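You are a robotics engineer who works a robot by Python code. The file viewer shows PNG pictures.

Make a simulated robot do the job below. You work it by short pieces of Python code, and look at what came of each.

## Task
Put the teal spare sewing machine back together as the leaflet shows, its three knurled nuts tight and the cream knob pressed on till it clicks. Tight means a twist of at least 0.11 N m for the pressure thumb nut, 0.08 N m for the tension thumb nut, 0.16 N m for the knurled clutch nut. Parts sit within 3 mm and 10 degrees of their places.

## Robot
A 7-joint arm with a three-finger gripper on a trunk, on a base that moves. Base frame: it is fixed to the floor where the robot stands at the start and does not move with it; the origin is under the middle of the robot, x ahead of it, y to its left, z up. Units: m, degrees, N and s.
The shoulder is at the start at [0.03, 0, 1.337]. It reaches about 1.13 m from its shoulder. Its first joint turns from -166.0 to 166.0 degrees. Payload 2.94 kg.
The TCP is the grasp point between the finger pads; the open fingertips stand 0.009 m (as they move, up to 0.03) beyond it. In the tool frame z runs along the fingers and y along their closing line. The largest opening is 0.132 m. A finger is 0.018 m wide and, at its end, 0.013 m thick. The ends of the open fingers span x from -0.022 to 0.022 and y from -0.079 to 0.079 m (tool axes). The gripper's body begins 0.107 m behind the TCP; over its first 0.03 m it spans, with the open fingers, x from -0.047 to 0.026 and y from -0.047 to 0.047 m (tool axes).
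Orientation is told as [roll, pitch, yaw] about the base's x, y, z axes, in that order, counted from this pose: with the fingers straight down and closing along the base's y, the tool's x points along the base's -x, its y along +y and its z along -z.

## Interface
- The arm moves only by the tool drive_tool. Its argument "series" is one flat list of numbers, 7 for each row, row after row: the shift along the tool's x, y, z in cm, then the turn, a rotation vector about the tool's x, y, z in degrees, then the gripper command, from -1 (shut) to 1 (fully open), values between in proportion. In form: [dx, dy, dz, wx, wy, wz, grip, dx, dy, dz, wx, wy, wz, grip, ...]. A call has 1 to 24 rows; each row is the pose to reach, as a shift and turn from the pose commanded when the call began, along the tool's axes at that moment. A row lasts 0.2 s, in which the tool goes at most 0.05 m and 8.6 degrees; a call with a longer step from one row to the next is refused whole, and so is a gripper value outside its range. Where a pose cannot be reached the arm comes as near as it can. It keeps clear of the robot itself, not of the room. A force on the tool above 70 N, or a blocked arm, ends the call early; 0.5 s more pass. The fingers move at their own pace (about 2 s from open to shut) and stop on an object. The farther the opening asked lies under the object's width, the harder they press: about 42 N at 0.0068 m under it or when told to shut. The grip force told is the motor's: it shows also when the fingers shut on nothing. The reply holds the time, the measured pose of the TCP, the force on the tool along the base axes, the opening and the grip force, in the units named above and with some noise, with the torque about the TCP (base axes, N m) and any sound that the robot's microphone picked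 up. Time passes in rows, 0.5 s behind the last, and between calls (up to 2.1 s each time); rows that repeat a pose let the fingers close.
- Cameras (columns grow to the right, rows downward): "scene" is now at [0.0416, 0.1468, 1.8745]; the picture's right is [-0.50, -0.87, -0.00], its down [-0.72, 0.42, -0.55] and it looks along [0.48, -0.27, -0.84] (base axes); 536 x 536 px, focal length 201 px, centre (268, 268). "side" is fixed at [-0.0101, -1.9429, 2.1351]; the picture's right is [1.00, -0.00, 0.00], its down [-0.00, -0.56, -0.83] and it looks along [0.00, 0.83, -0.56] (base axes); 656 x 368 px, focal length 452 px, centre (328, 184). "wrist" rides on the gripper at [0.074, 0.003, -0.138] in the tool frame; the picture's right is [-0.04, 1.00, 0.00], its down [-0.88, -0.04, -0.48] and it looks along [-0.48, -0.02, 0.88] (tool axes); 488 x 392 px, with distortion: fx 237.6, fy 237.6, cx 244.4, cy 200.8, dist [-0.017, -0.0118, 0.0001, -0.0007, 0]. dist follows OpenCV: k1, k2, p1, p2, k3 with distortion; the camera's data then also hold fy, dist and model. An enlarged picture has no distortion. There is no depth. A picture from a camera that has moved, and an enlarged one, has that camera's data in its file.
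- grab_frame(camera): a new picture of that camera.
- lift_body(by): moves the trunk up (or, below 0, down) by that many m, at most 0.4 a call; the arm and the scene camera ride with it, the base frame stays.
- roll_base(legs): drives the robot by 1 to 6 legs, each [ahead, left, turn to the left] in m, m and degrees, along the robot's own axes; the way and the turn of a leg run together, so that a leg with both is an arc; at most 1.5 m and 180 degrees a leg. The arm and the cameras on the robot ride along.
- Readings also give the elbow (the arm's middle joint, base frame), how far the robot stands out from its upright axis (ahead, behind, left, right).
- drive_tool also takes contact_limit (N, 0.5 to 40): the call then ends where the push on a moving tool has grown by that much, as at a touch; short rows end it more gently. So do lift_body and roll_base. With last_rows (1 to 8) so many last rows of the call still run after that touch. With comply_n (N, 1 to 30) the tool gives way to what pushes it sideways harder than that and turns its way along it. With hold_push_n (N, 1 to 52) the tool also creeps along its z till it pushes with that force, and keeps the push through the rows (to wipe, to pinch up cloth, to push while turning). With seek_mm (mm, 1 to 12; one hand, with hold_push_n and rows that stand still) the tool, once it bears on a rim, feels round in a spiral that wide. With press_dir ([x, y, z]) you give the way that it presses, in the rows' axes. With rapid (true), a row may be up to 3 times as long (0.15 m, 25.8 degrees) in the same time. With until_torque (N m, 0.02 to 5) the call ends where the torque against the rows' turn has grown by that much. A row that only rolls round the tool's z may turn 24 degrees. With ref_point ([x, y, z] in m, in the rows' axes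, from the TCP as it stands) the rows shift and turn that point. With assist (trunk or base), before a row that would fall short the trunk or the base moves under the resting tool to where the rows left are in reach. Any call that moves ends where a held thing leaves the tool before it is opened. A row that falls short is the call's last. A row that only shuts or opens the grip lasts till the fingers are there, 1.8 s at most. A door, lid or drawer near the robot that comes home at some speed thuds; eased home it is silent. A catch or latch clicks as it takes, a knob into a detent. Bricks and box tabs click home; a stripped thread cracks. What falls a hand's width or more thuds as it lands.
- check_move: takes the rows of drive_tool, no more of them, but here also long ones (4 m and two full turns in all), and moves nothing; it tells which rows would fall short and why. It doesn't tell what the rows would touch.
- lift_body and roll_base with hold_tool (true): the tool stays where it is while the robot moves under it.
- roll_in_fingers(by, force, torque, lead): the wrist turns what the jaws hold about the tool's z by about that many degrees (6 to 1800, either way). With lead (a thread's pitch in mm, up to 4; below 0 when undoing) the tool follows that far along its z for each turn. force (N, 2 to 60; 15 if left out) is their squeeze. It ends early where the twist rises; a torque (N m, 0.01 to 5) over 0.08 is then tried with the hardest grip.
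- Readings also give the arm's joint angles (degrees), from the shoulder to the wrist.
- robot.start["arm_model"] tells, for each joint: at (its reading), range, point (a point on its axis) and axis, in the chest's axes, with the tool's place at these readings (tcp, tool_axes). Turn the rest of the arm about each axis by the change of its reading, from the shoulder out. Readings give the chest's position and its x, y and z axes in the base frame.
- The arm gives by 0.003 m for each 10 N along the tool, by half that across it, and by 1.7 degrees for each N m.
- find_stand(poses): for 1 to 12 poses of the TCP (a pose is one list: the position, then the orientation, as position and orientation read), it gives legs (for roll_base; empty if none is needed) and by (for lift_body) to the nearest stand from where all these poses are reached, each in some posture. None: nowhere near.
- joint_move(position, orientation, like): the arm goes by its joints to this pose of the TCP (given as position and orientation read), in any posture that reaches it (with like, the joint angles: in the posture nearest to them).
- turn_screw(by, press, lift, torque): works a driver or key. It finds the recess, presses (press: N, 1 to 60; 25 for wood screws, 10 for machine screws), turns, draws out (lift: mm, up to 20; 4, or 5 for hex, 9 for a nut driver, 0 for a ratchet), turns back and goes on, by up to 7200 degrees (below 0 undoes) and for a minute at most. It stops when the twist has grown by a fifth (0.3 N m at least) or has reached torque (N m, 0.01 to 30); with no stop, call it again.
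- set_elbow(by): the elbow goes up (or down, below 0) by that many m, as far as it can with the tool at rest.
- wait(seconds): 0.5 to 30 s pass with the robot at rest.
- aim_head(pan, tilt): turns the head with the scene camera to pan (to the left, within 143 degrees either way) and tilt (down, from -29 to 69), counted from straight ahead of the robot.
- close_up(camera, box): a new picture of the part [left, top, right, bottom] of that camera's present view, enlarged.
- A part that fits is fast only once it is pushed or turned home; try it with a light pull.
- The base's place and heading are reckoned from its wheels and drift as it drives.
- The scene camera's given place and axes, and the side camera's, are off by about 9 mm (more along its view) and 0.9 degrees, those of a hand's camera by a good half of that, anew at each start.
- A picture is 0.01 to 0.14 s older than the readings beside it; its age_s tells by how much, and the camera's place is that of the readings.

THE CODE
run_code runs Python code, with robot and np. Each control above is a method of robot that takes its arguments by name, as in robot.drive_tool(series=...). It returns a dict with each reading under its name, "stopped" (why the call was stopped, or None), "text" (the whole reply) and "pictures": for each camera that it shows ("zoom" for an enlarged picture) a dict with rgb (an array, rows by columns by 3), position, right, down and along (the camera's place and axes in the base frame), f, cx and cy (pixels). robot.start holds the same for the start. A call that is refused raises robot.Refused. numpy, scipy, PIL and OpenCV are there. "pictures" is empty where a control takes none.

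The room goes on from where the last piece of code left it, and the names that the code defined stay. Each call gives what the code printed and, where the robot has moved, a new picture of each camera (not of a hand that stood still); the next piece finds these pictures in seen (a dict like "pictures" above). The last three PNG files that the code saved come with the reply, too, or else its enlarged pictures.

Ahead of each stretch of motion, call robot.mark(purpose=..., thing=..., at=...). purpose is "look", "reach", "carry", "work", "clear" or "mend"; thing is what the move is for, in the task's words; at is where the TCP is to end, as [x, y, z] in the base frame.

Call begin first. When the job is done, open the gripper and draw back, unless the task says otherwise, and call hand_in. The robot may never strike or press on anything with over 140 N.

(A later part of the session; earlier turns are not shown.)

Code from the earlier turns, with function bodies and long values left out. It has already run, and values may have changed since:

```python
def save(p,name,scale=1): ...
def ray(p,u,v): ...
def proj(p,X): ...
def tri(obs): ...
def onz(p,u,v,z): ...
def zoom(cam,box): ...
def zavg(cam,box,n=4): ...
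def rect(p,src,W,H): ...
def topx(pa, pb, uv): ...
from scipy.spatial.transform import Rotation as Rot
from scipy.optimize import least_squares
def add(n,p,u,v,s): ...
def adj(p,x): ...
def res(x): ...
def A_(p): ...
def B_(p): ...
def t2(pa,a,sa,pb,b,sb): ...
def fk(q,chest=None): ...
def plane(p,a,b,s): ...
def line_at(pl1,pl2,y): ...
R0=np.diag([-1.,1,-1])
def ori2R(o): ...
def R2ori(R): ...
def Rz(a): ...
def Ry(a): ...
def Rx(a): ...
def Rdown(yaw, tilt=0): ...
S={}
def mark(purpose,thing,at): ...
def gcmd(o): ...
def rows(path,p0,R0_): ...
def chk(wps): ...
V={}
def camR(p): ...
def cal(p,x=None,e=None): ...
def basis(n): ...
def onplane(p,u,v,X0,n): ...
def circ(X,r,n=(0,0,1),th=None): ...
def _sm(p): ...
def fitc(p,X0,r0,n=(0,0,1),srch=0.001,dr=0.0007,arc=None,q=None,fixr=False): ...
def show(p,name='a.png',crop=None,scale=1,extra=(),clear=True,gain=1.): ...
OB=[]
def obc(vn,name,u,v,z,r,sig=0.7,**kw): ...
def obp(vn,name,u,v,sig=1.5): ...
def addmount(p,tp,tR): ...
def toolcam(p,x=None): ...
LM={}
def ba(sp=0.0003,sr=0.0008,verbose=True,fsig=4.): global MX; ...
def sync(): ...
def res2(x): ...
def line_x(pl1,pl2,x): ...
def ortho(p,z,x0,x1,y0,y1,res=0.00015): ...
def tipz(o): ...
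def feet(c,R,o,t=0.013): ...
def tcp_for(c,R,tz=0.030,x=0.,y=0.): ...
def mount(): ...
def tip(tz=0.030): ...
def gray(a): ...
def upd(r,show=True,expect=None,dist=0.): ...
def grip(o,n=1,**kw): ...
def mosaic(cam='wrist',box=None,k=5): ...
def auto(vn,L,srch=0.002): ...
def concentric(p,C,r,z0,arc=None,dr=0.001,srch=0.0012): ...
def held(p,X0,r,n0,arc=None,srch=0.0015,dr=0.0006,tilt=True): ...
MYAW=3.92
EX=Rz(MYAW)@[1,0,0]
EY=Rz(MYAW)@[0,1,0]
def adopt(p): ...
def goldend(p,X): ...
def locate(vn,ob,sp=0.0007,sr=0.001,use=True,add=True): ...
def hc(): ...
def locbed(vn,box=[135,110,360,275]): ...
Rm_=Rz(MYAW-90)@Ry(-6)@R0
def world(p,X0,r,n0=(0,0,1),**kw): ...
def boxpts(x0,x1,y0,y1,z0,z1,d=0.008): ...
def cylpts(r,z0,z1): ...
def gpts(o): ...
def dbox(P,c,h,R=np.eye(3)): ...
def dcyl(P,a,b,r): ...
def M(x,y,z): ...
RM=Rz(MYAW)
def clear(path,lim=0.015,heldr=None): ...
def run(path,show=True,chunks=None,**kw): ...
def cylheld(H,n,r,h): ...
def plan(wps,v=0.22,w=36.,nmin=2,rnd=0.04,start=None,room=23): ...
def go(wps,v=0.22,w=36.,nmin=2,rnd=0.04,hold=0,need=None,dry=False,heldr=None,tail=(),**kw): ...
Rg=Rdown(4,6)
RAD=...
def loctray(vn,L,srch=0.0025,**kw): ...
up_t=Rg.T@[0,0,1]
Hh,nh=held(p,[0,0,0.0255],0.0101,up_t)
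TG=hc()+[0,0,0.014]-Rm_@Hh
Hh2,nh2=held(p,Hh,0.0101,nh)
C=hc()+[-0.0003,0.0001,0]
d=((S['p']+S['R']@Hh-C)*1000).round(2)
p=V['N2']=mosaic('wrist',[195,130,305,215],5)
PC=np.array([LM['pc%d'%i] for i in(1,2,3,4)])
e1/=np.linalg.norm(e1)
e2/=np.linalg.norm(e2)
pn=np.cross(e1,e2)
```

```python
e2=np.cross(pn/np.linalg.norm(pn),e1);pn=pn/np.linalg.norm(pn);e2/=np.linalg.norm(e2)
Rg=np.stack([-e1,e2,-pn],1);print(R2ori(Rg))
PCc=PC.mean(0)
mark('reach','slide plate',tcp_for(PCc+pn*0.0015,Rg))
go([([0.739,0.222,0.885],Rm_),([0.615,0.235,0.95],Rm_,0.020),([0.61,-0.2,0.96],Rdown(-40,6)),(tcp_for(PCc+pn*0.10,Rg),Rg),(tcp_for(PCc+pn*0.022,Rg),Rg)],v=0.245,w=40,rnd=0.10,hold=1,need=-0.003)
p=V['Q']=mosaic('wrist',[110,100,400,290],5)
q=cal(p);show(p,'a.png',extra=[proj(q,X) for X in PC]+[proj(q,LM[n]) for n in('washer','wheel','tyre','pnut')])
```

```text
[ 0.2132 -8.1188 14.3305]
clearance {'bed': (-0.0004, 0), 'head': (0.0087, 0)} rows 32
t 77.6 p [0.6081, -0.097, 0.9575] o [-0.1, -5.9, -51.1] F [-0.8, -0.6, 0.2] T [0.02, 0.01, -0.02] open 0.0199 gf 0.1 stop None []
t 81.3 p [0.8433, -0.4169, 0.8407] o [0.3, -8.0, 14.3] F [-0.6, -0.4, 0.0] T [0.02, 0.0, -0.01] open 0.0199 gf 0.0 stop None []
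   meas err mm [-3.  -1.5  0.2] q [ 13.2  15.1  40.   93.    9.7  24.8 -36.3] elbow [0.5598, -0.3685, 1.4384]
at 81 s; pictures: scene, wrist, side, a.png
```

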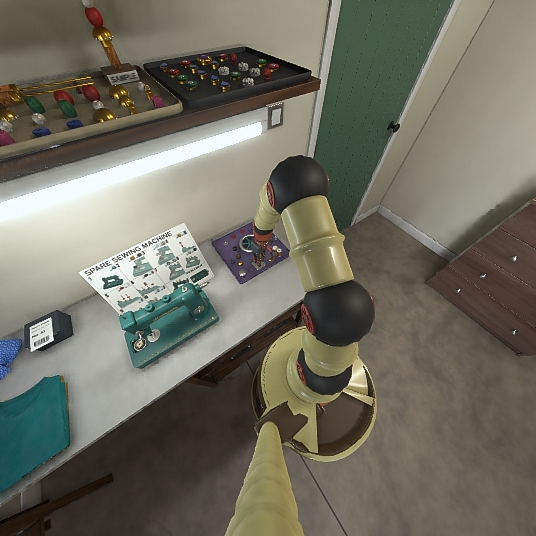

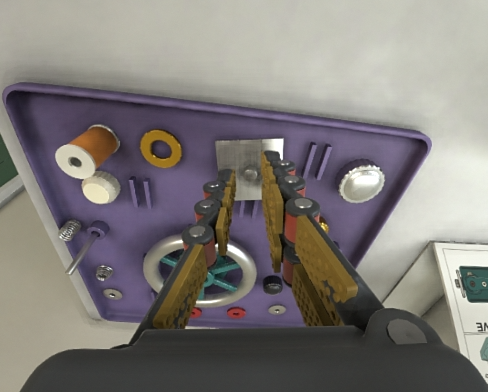

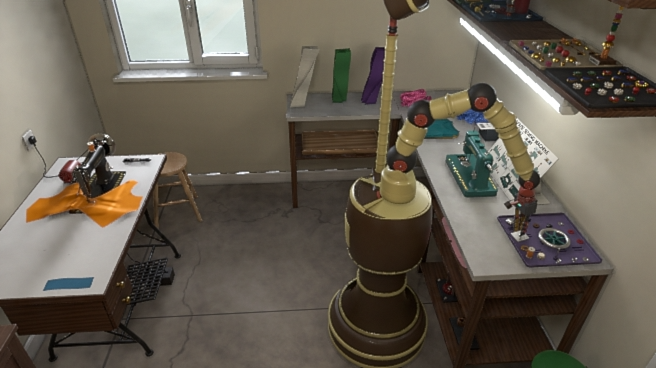

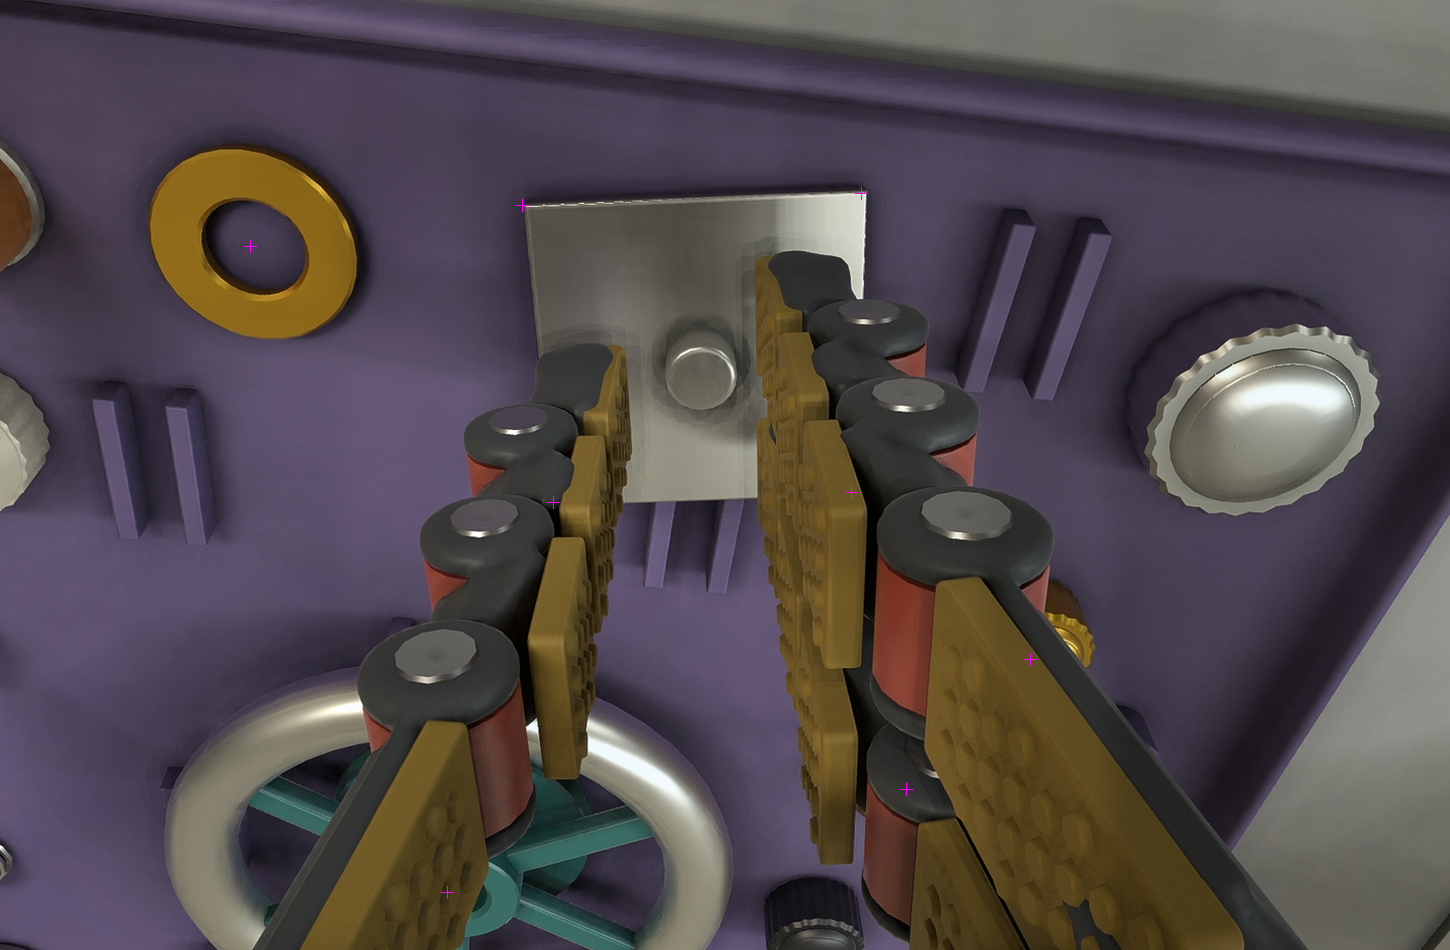

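```python
TR2=0.0007**2
def kal(prior,pv,meas,mv):
    k=pv/(pv+mv);return prior+k*(meas-prior),pv*(1-k)
def run(path,show=True,chunks=None,**kw):
    p0,R0_=S['c'],S['R'];chunks=chunks or [path]
    for ch in chunks:
        r=robot.drive_tool(series=rows(ch,p0,R0_),**kw);S['g']=ch[-1][2]
        dist=np.linalg.norm(ch[-1][0]-p0)+0.2*Rot.from_matrix(ch[-1][1]@R0_.T).magnitude()
        free=not r['stopped'] and not any(k in kw for k in('hold_push_n','comply_n'))
        S['var']=max(S['var'],0.0006**2)
        upd(r,show,(ch[-1][0],ch[-1][1]) if free else None,dist)
        if free: S['cp']=(ch[-1][0],S['cv']+(0.0002+0.0025*dist)**2);S['c'],S['cv']=kal(*S['cp'],S['pm'],TR2+0.00045**2)
        else: S['cp']=(S['p'],0.003**2);S['c'],S['cv']=S['p'].copy(),0.0007**2
        p0,R0_=S['c'],S['R']
        if r['stopped']: break
    if show: print('   meas err mm',np.round((S['pm']-path[-1][0])*1000,1),'q',S['q'],'elbow',r['elbow'])
    return r
def adopt(p):
    e=p['e'];E=Rot.from_rotvec(e[3:]).as_matrix();S['p']=p['tp']+e[:3];S['R']=E@p['tR'];S['var']=0.0002**2;S['vr']=0.0006**2
    S['c'],S['cv']=kal(*S['cp'],S['p'],TR2+0.0002**2)
_plan=plan
def plan(wps,v=0.22,w=36.,nmin=2,rnd=0.04,start=None,room=23): return _plan(wps,v,w,nmin,rnd,start or (S['c'],S['R']),room)
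S['cp']=(tcp_for(PCc+pn*0.022,Rg),0.002**2)
X,rr,uv=fitc(p,LM['washer'],RAD['washer'],srch=0.002,dr=0.0003)
locate('Q',[('washer',uv),('pc2',(525,207)),('pc3',(866,193))])
print(S['p'],S['c'])
obc('Q','cnut',1261,422,0.796,0.015,dr=0.0008);obc('A','cnut',1493,343,0.796,0.015,dr=0.0008)
r=go([(tcp_for(PCc+pn*0.0018,Rg,y=0.0005),Rg)],v=0.03,hold=1,contact_limit=2.5)
p=V['R']=mosaic('wrist',[195,125,305,215],6)
Hk,_=held(p,[0,0,0.024],0.0054,[0,0,-1],tilt=False);print(Hk*1000, 'by world',S['R'].T@(PCc-S['p'])*1000);show(p,'a.png',scale=1.6)
```

```text
loc Q [ 0.28 -0.61 -0.69] [ 0.01  0.   -0.06] {'washer': 0.3, 'pc2': 0.6, 'pc3': 1.3}
[ 0.8443 -0.4172  0.8405] [ 0.8446 -0.417   0.8406]
Q cnut [ 0.8441 -0.3153  0.796 ] 31.88 [1263.6  428.2]
A cnut [ 0.8439 -0.3152  0.796 ] 31.88 [1487.5  346. ]
t 83.2 p [0.8495, -0.4148, 0.8211] o [0.3, -8.0, 14.3] F [-0.5, 0.0, 1.1] T [-0.01, 0.02, -0.03] open 0.0199 gf 0.0 stop None []
   meas err mm [-0.3  0.7 -0.7] q [ 12.8  17.4  40.7  91.5  10.2  23.3 -36.4] elbow [0.5683, -0.3722, 1.4248]
[ 3.4013 -0.1938 15.3478] by world [-0.132  -0.0222 31.3558]
at 83 s; pictures: scene, wrist, side, a.png
```

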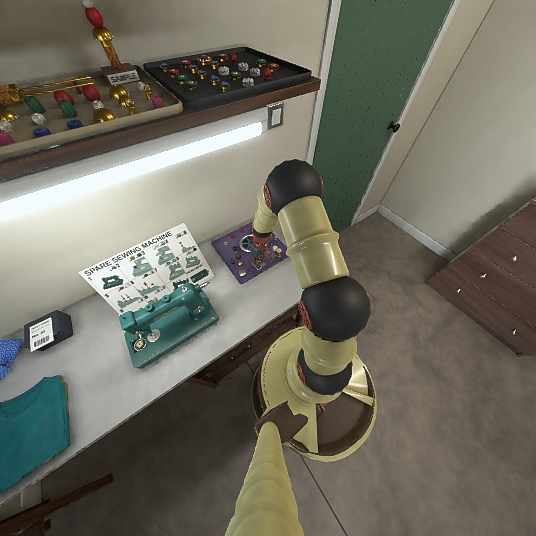

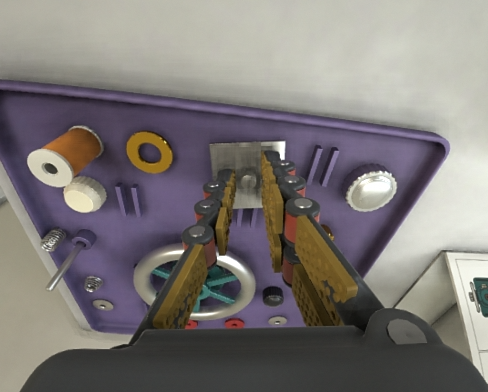

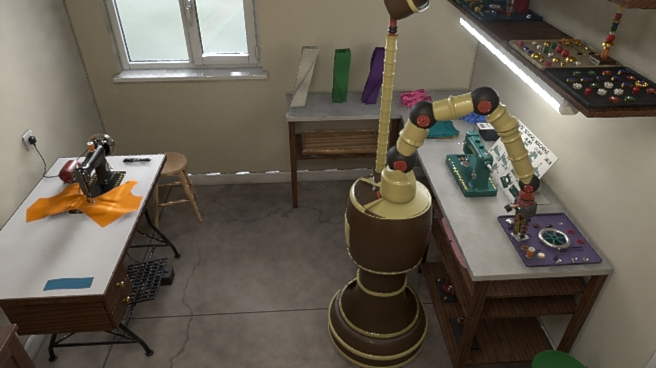

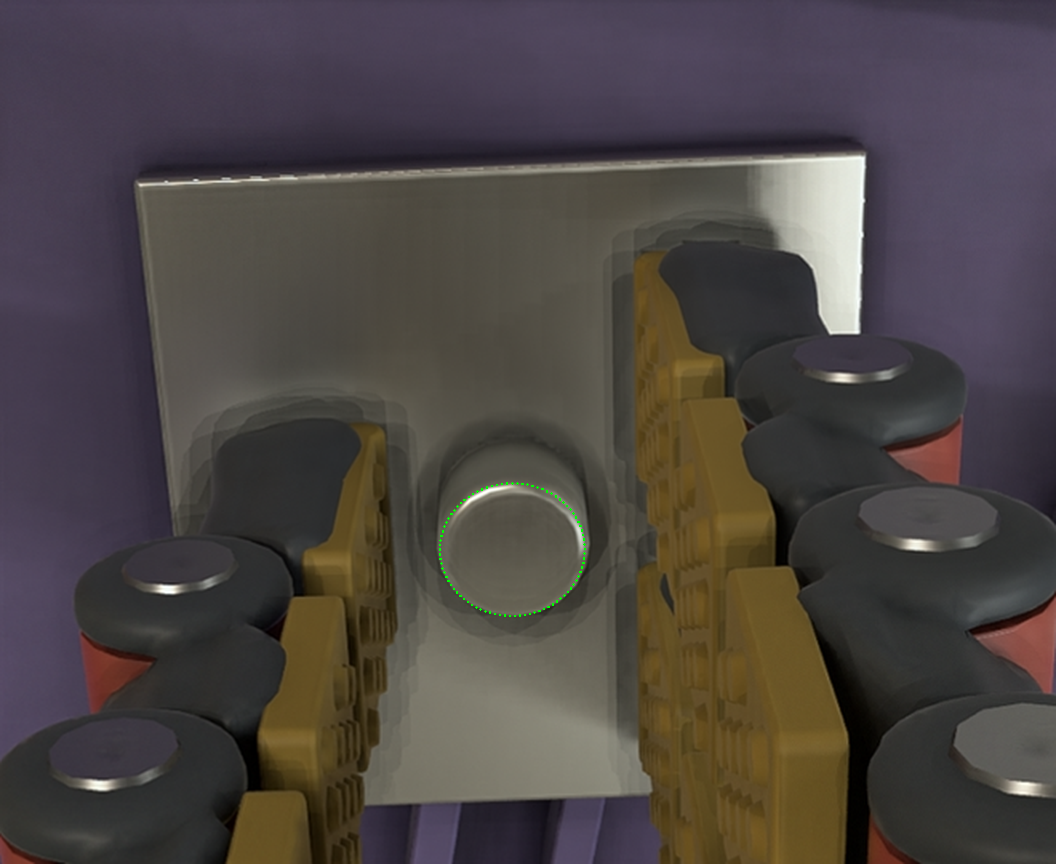

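```python
grip(0.006,2)
p=V['R2']=mosaic('wrist',[195,125,305,225],6);show(p,'a.png',scale=1.6)
```

```text
t 85.1 p [0.8499, -0.4147, 0.8206] o [0.3, -7.9, 14.3] F [0.5, 0.9, -0.3] T [0.0, 0.02, -0.01] open 0.01 gf 23.7 stop None ['mean force: [0.03, 0.04, 0.16]']
at 85 s; pictures: scene, wrist, side, a.png
```

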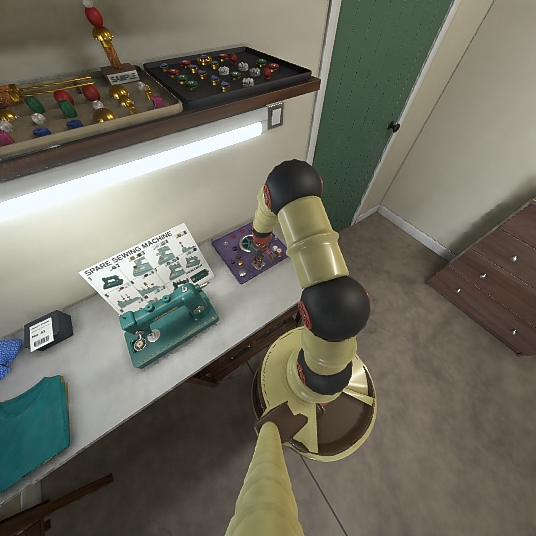

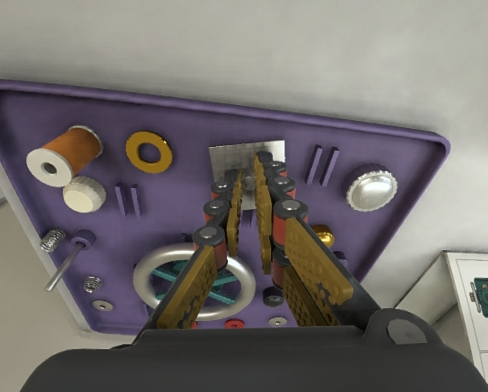

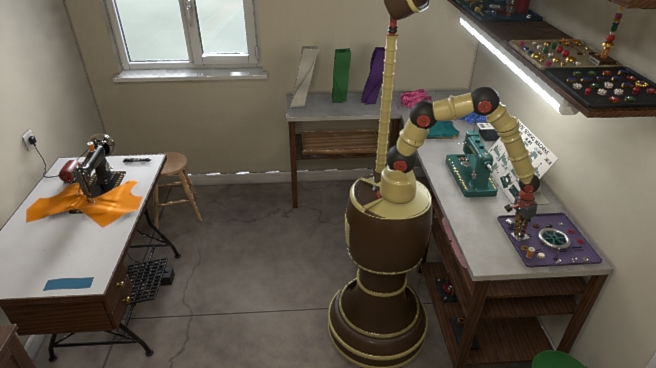

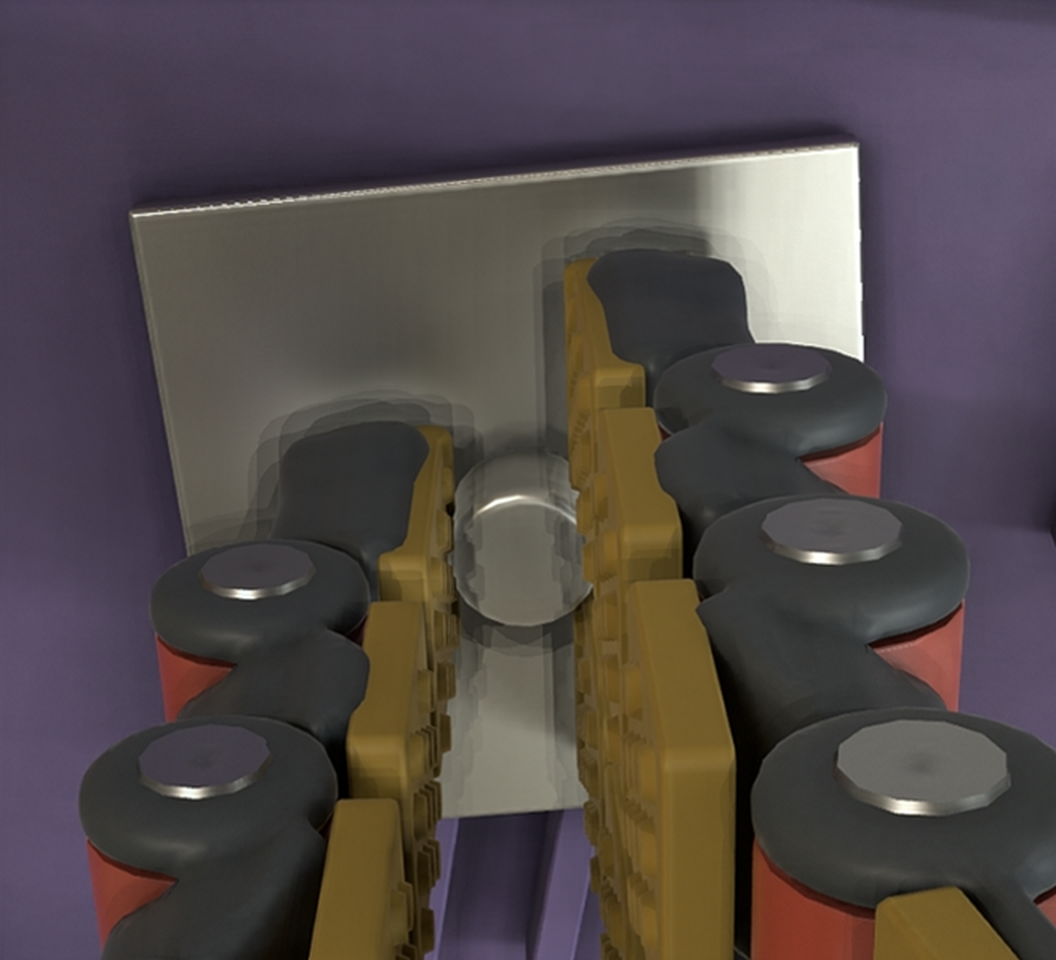

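```python
def fitplate(p,sc,c1,c2,le,re,fe,x0=None):
    q=toolcam(p);h=0.0275;cv_=lambda a:(np.array(a,float)+0.5)/sc-0.5
    def geo(x):
        R=Rot.from_rotvec(x[3:]).as_matrix();return np.array([x[:3]+R@[a*h,b*h,0] for a,b in[(1,-1),(1,1),(-1,1),(-1,-1)]]),R
    def dl(a,b,pts):
        n=np.array([b[1]-a[1],a[0]-b[0]]);n/=np.linalg.norm(n);return [(cv_(t)-a)@n for t in pts]
    def f(x):
        uv=proj(q,geo(x)[0]);return np.r_[uv[0]-cv_(c1),uv[1]-cv_(c2),dl(uv[0],uv[3],le),dl(uv[1],uv[2],re),dl(uv[2],uv[3],fe),x[3:5]/0.03]
    s=least_squares(f,[0,0,0.0315,0,0,0],x_scale=0.001);c,R=geo(s.x);print('plate',(s.x[:3]*1000).round(2),np.degrees(s.x[3:]).round(2),s.fun.round(1));return s.x[:3],R
Hp,Rp=fitplate(V['R2'],1.6,(130,212),(859,143),[(188,552)],[(864,358)],[(445,818),(580,808)])
print(fitplate(V['R'],1.6,(136,182),(866,153),[(174,530)],[(860,330)],[(370,804),(648,795)])[0])
yawp=np.degrees(np.arctan2(Rp[1,0],Rp[0,0]))
Rpl=Rz(MYAW-90)@Ry(-5.5)@R0@Rz(-yawp)
print(R2ori(Rpl))
HP=np.array([Hp+Rp@[a*.0275,b*.0275,c] for a in(-1,0,1) for b in(-1,0,1) for c in(0,.002)])
TG=hc()+[0,0,0.014]-Rpl@Hp
mark('carry','slide plate',hc()+[0,0,0.003]-Rpl@Hp)
go([(S['p']+[-0.008,0,0.07],Rg),([0.61,-0.2,0.96],Rdown(-45,6)),([0.615,0.225,0.95],Rpl),([0.738,0.23,0.885],Rpl),(TG,Rpl)],v=0.245,w=40,rnd=0.10,hold=1,need=0.0,heldr=HP)
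p=V['M']=mosaic('wrist',[135,110,360,262],5);ob=[]
X,rr,uv=fitc(p,LM['nplate'],0.0258,srch=0.002,dr=0.0003);locate('M',[('nplate',uv)],use=False,add=False)
locate('M',[(n,goldend(p,LM[n])) for n in('g1','g2','g3','g4')]+[('nplate',uv)],add=False)
show(p,'a.png',crop=(300,60,850,580),scale=2)
```

```text
plate [ 0.14  0.65 29.41] [-0.35 -0.59 -3.12] [-0.1  0.   0.2  0.  -0.1  0.2 -0.1  0.2 -0.2 -0.3]
plate [ 0.67 -0.27 30.35] [ 0.27 -0.09  0.22] [-0.3 -0.1  0.4  0.1 -0.4  0.5 -0.1 -0.   0.2 -0.1]
[ 0.0007 -0.0003  0.0304]
[  0.3002  -5.4918 -89.214 ]
clearance {'bed': (0.009, 31), 'head': (0.0047, 31), 'bench': (0.007, 0)} rows 32
t 88.5 p [0.6111, -0.1173, 0.9556] o [0.2, -6.1, -53.4] F [-0.1, -0.1, -0.4] T [-0.02, 0.02, 0.03] open 0.01 gf 24.2 stop None []
t 92.1 p [0.7406, 0.2061, 0.863] o [0.2, -5.4, -89.5] F [-0.2, -0.3, -1.3] T [0.04, 0.0, 0.01] open 0.01 gf 23.4 stop None []
   meas err mm [0.4 0.1 1.4] q [-50.8  35.2  29.2  66.1  -4.5  53.3 143. ] elbow [0.5192, -0.0374, 1.3711]
loc M [ 1.1   0.55 -0.41] [ 0. -0.  0.] {'nplate': 0.1}
loc M [ 0.82  0.37 -0.35] [ 0.02 -0.   -0.  ] {'g1': 0.2, 'g2': 0.2, 'g3': 0.2, 'g4': 0.3, 'nplate': 1.8}
at 92 s; pictures: scene, wrist, side, a.png
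```

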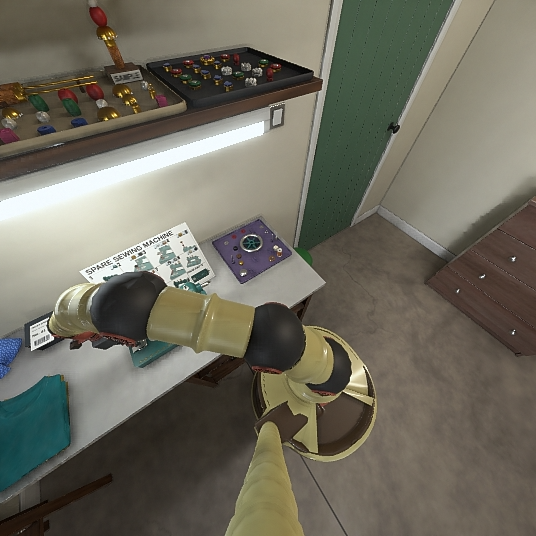

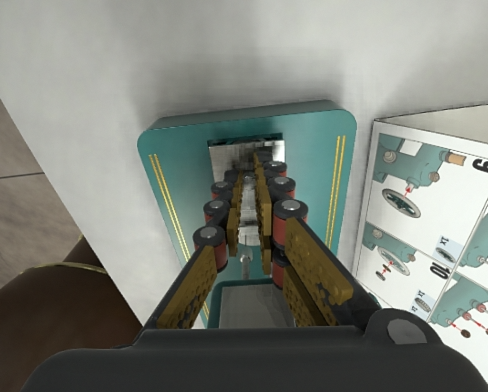

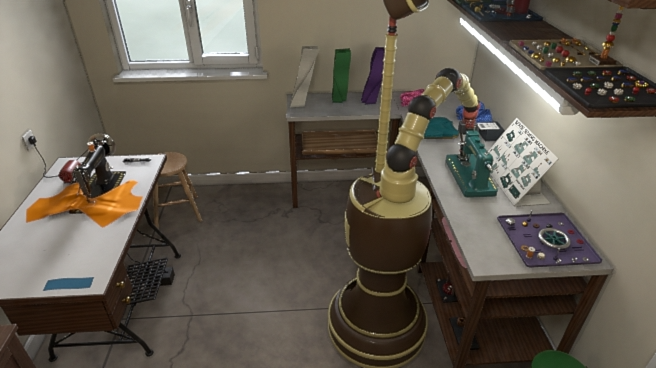

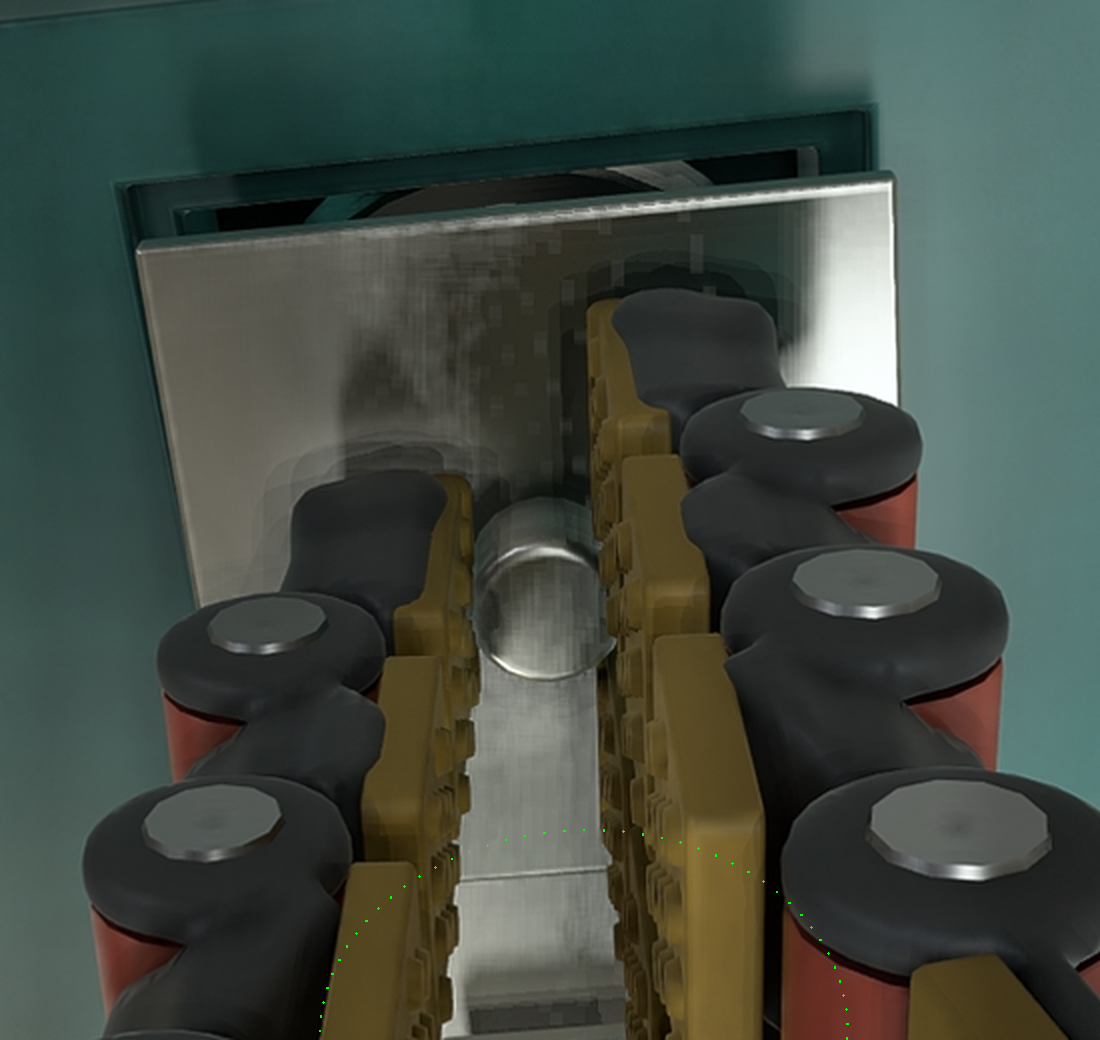

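```python
of=np.array([600,120])
Hp,Rp=fitplate(p,2,of+(136,250),of+(895,178),[of+(195,600)],[of+(901,400)],[of+(462,881),of+(606,871)])
cp_=toolcam(p)['position'];Hp=cp_+(Hp-cp_)*1.006
Rw=S['R']@Rp;print('centre vs well',(S['p']+S['R']@Hp-hc())*1000,'yaw',np.degrees(np.arctan2(Rw[1,1],Rw[0,1]))-MYAW,'normal',np.degrees(Rw[:2,2]))
q=cal(p);print('hole corners',[((onz(q,(u+600.5)/2-.5,(v+120.5)/2-.5,hc()[2])-hc())@RM*1000).round(1) for u,v in[(116,183),(877,104)]])
dy=np.degrees(np.arctan2((Rpl@Rp)[1,1],(Rpl@Rp)[0,1]))-MYAW;Rpl=Rz(-dy)@Rpl
C=hc()+EY*0.0001
r=go([(C+[0,0,0.008]-Rpl@Hp,Rpl),(C+[0,0,0.0008]-Rpl@Hp,Rpl)],v=0.008,contact_limit=1.8)
p=V['N']=mosaic('wrist',[135,110,360,262],5)
locate('N',[(n,goldend(p,LM[n])) for n in('g1','g2','g3','g4')],add=False,sp=0.001)
print('centre vs well',(S['p']+S['R']@Hp-hc())*1000)
show(p,'a.png',crop=(300,60,850,580),scale=2)
```

```text
plate [ 0.22  0.69 29.4 ] [-0.34 -0.54 -3.11] [-0.2 -0.   0.4  0.  -0.3  0.4 -0.3  0.3 -0.2 -0.3]
centre vs well [ 1.168   0.0889 14.0025] yaw -0.2547939604785405 normal [ 0.6154 -5.9329]
hole corners [array([-29.,  29.,   0.]), array([29.1, 29.1,  0. ])]
t 94.5 p [0.7411, 0.2065, 0.8535] o [0.1, -5.5, -89.1] F [0.0, 0.6, -0.8] T [-0.01, 0.0, 0.0] open 0.01 gf 24.4 stop stopped in row 9: the force on the tool changed by as much as was asked; the commanded pose now lies on the row's line, as far along as the tool got ["stopped in row 9: the force on the tool changed by as much as was asked; the commanded pose now lies on the row's line, as far along as the tool got"]
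   meas err mm [ 0.5 -0.1  4.5] q [-50.8  35.9  29.3  65.8  -4.6  52.7 142.6] elbow [0.5213, -0.0368, 1.3655]
loc N [ 0.97  0.6  -0.46] [0.   0.   0.01] {'g1': 0.2, 'g2': 0.1, 'g3': 0.1, 'g4': 0.0}
centre vs well [1.3349 0.558  4.8703]
at 94 s; pictures: scene, wrist, side, a.png
```

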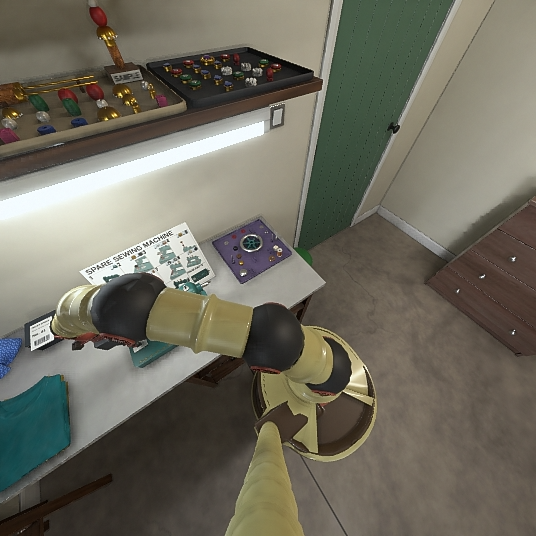

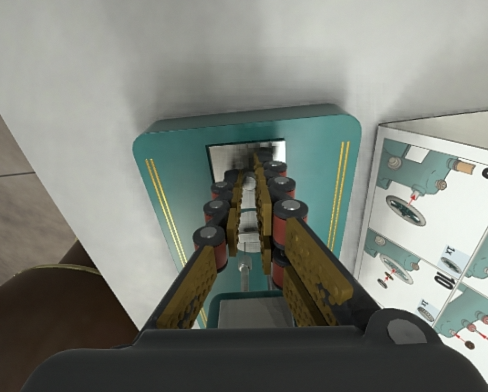

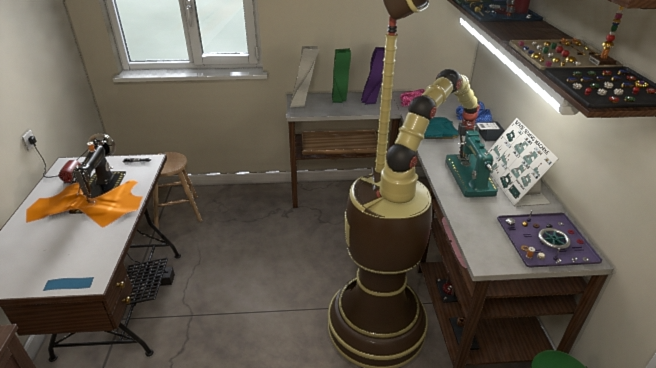

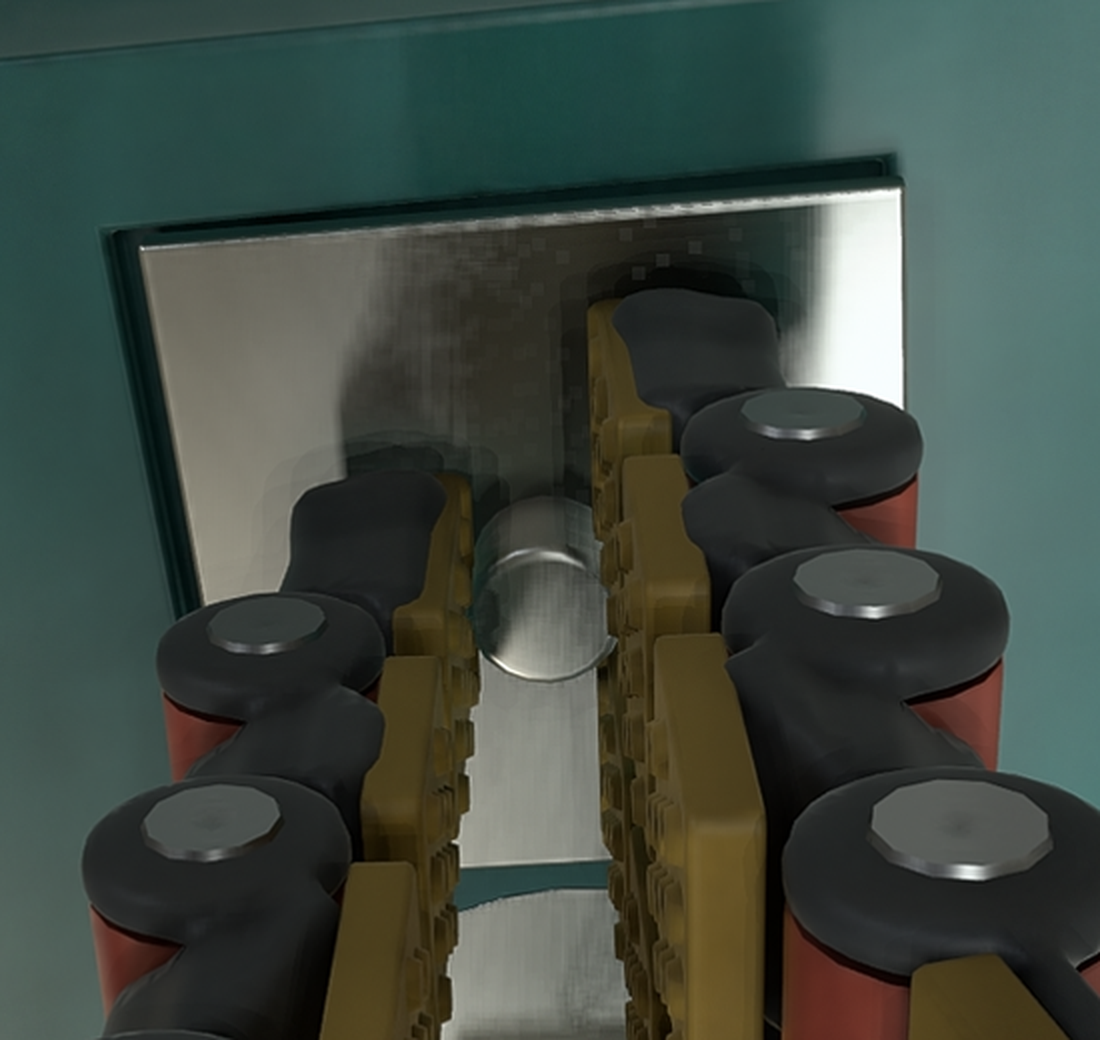

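```python
Hp,Rp=fitplate(p,2,of+(139,246),of+(905,186),[of+(202,603)],[of+(908,408)],[of+(462,868),of+(604,861)])
Hp=cp_+(Hp-cp_)*1.006
Rw=S['R']@Rp;print('centre vs well',(S['p']+S['R']@Hp-hc())*1000,'yaw',np.degrees(np.arctan2(Rw[1,1],Rw[0,1]))-MYAW,'normal',np.degrees(Rw[:2,2]))
S['c']=S['p'].copy()
dy=np.degrees(np.arctan2(Rw[1,1],Rw[0,1]))-MYAW;Rpl=Rz(-dy)@S['R']
C=hc()-EX*0.0002
r=go([(C+[0,0,0.0058]-Rpl@Hp,Rpl),(C+[0,0,0.0005]-Rpl@Hp,Rpl)],v=0.005,rnd=0.0005,contact_limit=2)
p=V['N']=mosaic('wrist',[135,110,360,262],5)
locate('N',[(n,goldend(p,LM[n])) for n in('g1','g2','g3','g4')],add=False,sp=0.001)
print('centre vs well',(S['p']+S['R']@Hp-hc())*1000)
show(p,'a.png',crop=(300,60,850,580),scale=2)
```

```text
plate [ 0.42  0.93 29.44] [-1.87  2.24 -2.71] [ 0.4  0.1  0.4 -0.3  0.2  0.6 -0.4  0.2 -1.1  1.3]
centre vs well [1.5818 0.7625 4.811 ] yaw -0.0787131837045929 normal [ 1.9408 -3.1976]
t 96.3 p [0.7389, 0.2056, 0.8539] o [0.2, -5.5, -89.1] F [1.4, -0.9, -0.3] T [-0.02, -0.03, -0.02] open 0.01 gf 24.8 stop stopped in row 7: the force on the tool changed by as much as was asked; the commanded pose now lies on the row's line, as far along as the tool got ["stopped in row 7: the force on the tool changed by as much as was asked; the commanded pose now lies on the row's line, as far along as the tool got"]
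   meas err mm [-1.3 -0.3  4.1] q [-51.   35.5  29.6  66.3  -4.7  52.4 142.8] elbow [0.5173, -0.0365, 1.365]
loc N [ 0.71 -0.21  0.64] [-0.    0.01  0.03] {'g1': 0.1, 'g2': 0.1, 'g3': 0.1, 'g4': 0.0}
centre vs well [-0.7184 -0.5244  5.2276]
at 96 s; pictures: scene, wrist, side, a.png
```

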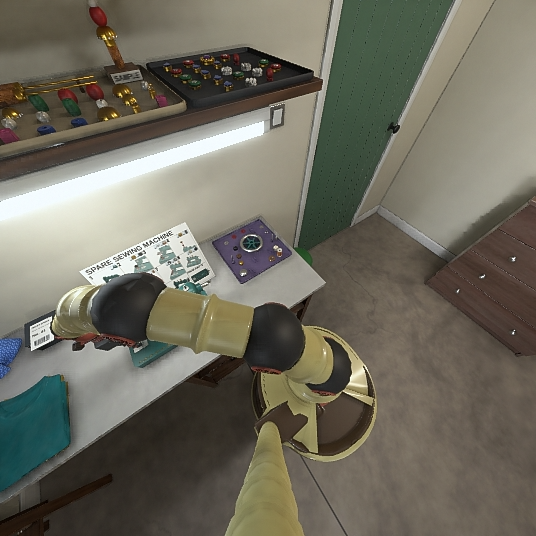

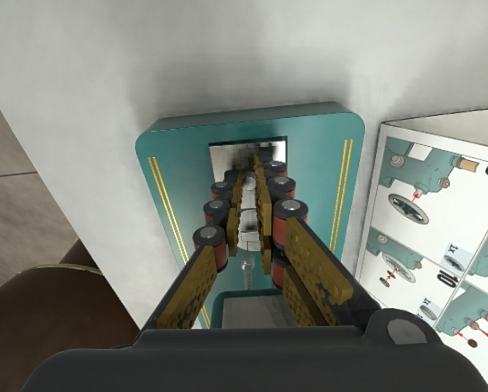

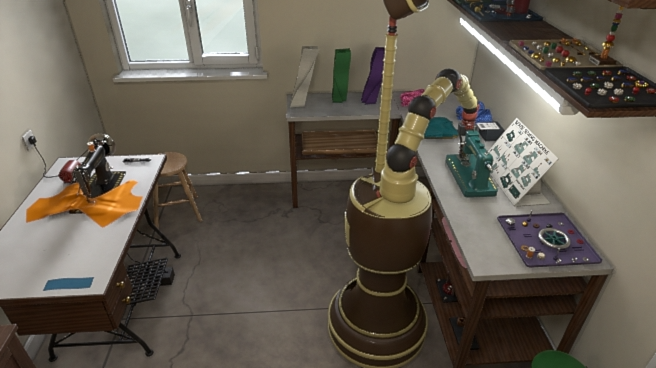

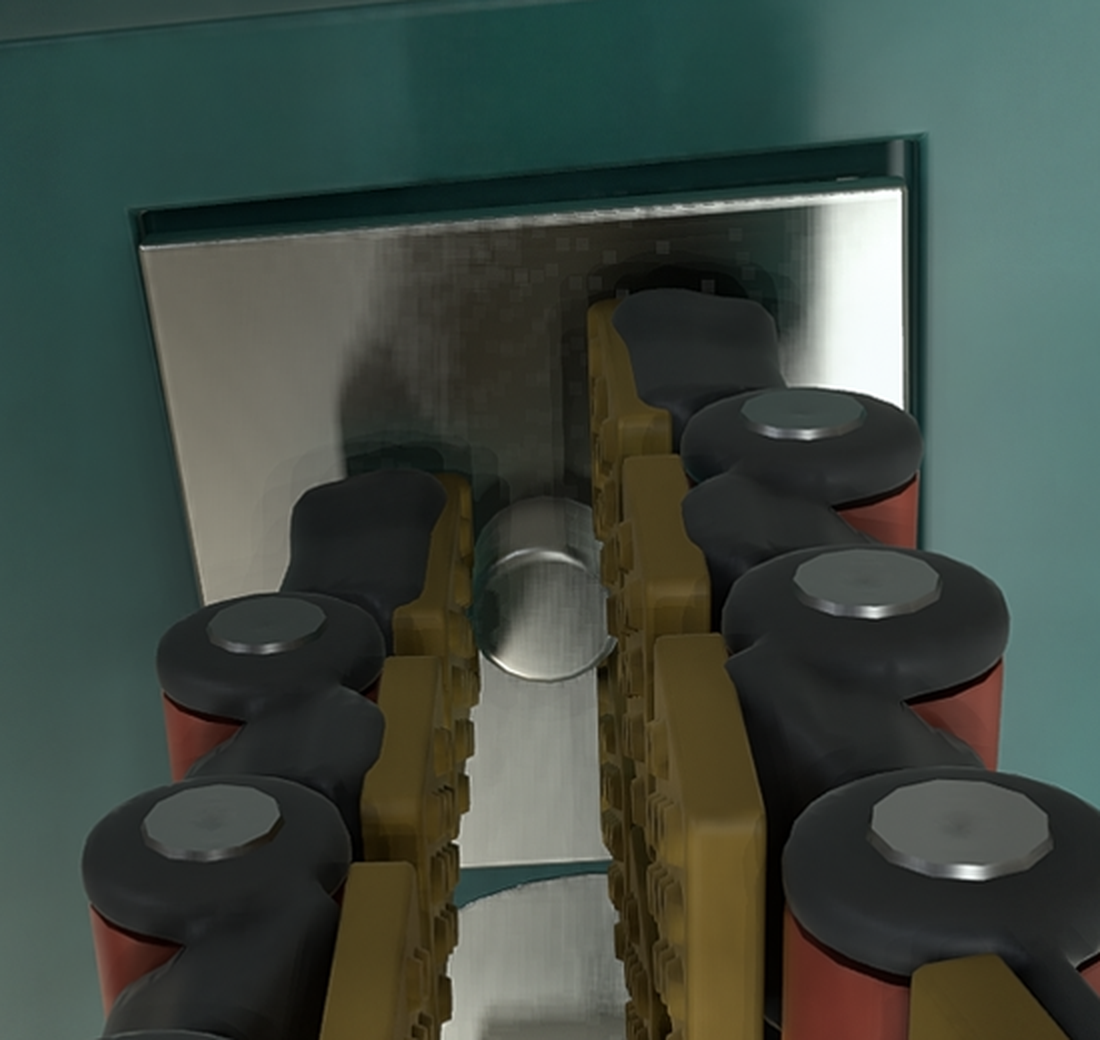

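```python
S['c']=S['p'].copy()
C=hc()-EX*0.0002-EY*0.0001
r=go([(C+[0,0,0.0050]-Rpl@Hp,Rpl),(C+[0,0,0.0012]-Rpl@Hp,Rpl)],v=0.005,rnd=0.0005,hold=1,contact_limit=3)
p=V['N']=mosaic('wrist',[135,110,360,262],5)
locate('N',[(n,goldend(p,LM[n])) for n in('g1','g2','g3','g4')],add=False,sp=0.001)
print('centre vs well',(S['p']+S['R']@Hp-hc())*1000)
show(p,'a.png',crop=(300,60,850,580),scale=2)
```

```text
t 98.1 p [0.7391, 0.2066, 0.8512] o [0.1, -5.4, -89.1] F [-0.1, -0.1, -1.4] T [0.02, -0.06, 0.01] open 0.01 gf 23.4 stop stopped in row 6: the force on the tool changed by as much as was asked; the commanded pose now lies on the row's line, as far along as the tool got ["stopped in row 6: the force on the tool changed by as much as was asked; the commanded pose now lies on the row's line, as far along as the tool got"]
   meas err mm [-0.3  0.2  1.5] q [-50.9  35.7  29.6  66.2  -4.6  52.3 142.7] elbow [0.5172, -0.0387, 1.3624]
loc N [ 0.07 -0.39  0.27] [-0.    0.02  0.07] {'g1': 0.2, 'g2': 0.1, 'g3': 0.2, 'g4': 0.1}
centre vs well [-0.388  -0.2943  2.9998]
at 98 s; pictures: scene, wrist, side, a.png
```

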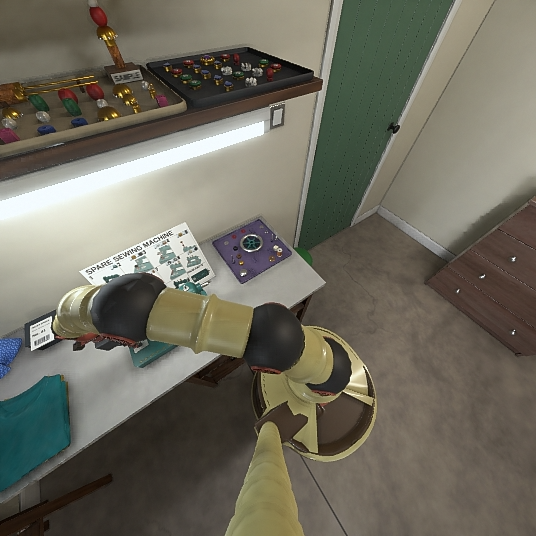

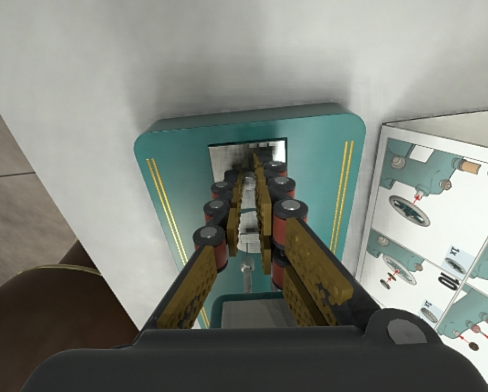

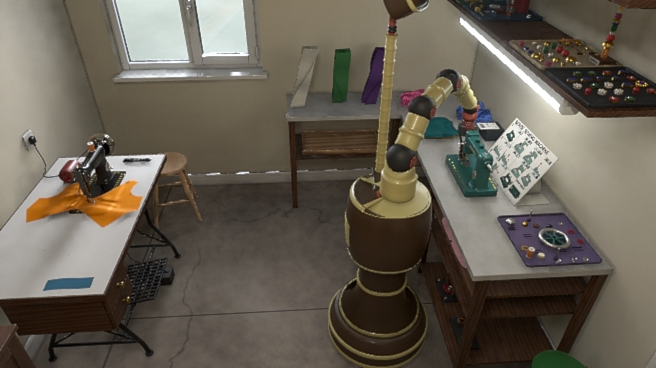

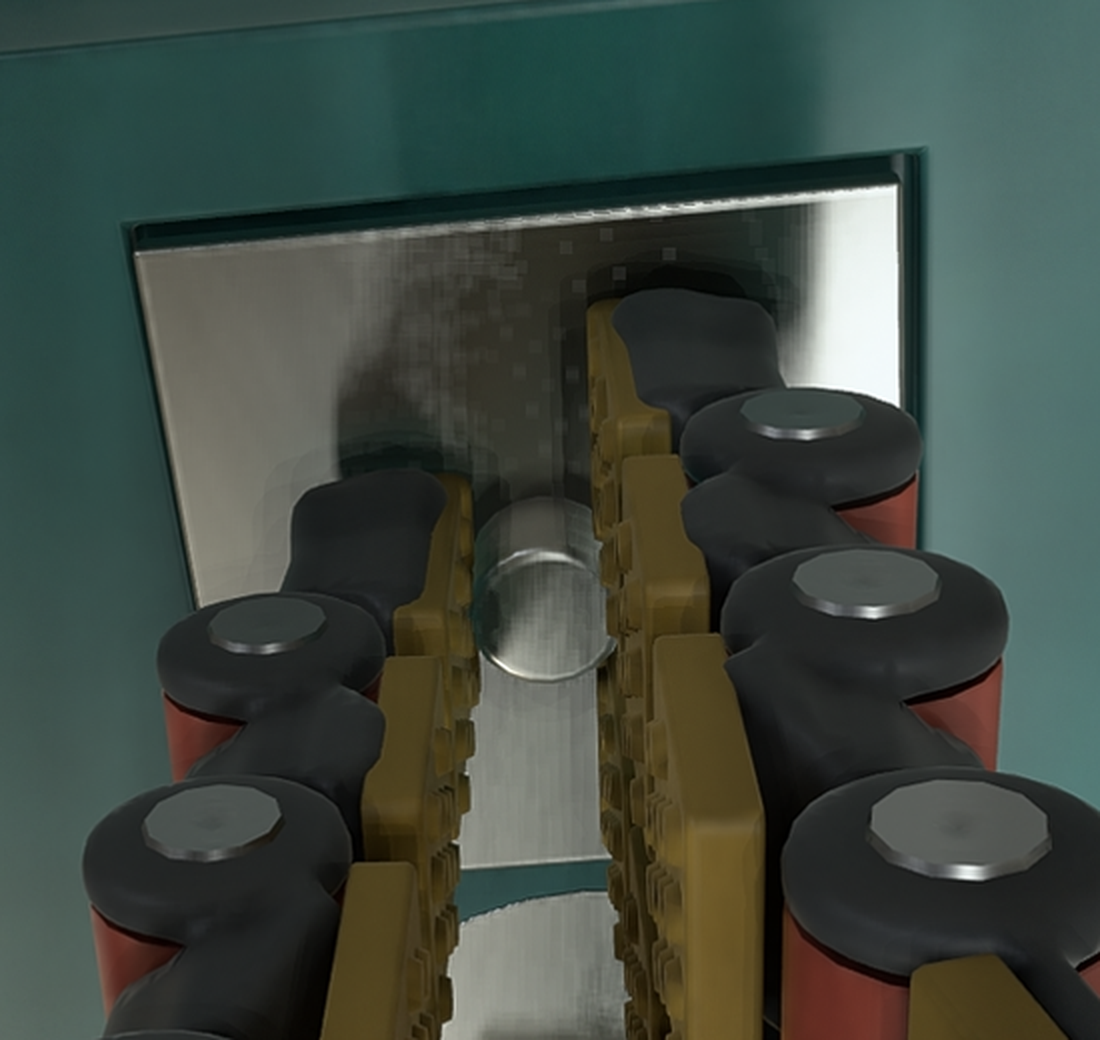

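```python
Hp,Rp=fitplate(p,2,of+(134,253),of+(901,182),[of+(195,607)],[of+(905,408)],[of+(462,869),of+(604,859)])
Hp=cp_+(Hp-cp_)*1.006
Rw=S['R']@Rp;print('centre vs well',(S['p']+S['R']@Hp-hc())@RM*1000,'yaw',np.degrees(np.arctan2(Rw[1,1],Rw[0,1]))-MYAW,'normal',np.degrees(Rw[:2,2]))
for a,b in[(1,-1),(1,1),(-1,1),(-1,-1)]:print([((S['p']+S['R']@(Hp+Rp@[a*.0277,b*.0277,t])-hc())@RM*1000).round(1) for t in(0,0.0025)])
q=cal(p);print('hole inner top',[((onz(q,(u+600.5)/2-.5,(v+120.5)/2-.5,hc()[2]-0.0003)-hc())@RM*1000).round(1) for u,v in[(131,227),(919,152)]])
pz=mosaic('wrist',[200,130,300,170],6);show(pz,'a.png',scale=3,gain=1.6)
qf=cal(V['F']);print('ledge',[((onplane(qf,660+u/2.5,290+v/2.5,hc()+EX*0.0283,EX)-hc())@RM*1000).round(1) for u,v in[(876,82),(901,76),(690,765),(708,778)]])
```

```text
plate [ 0.52  0.74 29.13] [ 0.25  2.8  -2.82] [-0.3 -0.3  0.5 -0.1 -0.7  0.9 -0.5  0.   0.1  1.6]
centre vs well [-0.5957 -0.1348  3.3   ] yaw -0.11577756284991914 normal [-0.139  -2.6257]
[array([-28.2,  27.6,   2.2]), array([-28.3,  27.5,  -0.3])]
[array([27.2, 27.5,  1.9]), array([27.1, 27.4, -0.6])]
[array([ 27.1, -27.9,   4.4]), array([ 27. , -28. ,   1.9])]
[array([-28.3, -27.8,   4.7]), array([-28.4, -27.9,   2.2])]
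hole inner top [array([-28.5,  28.6,  -0.3]), array([28.6, 28.7, -0.3])]
ledge [array([28.3, 27.9, -3. ]), array([28.3, 28.6,  0.4]), array([ 28.3, -28.1,  -2.7]), array([ 28.3, -28.3,   0.8])]
at 98 s; pictures: a.png
```

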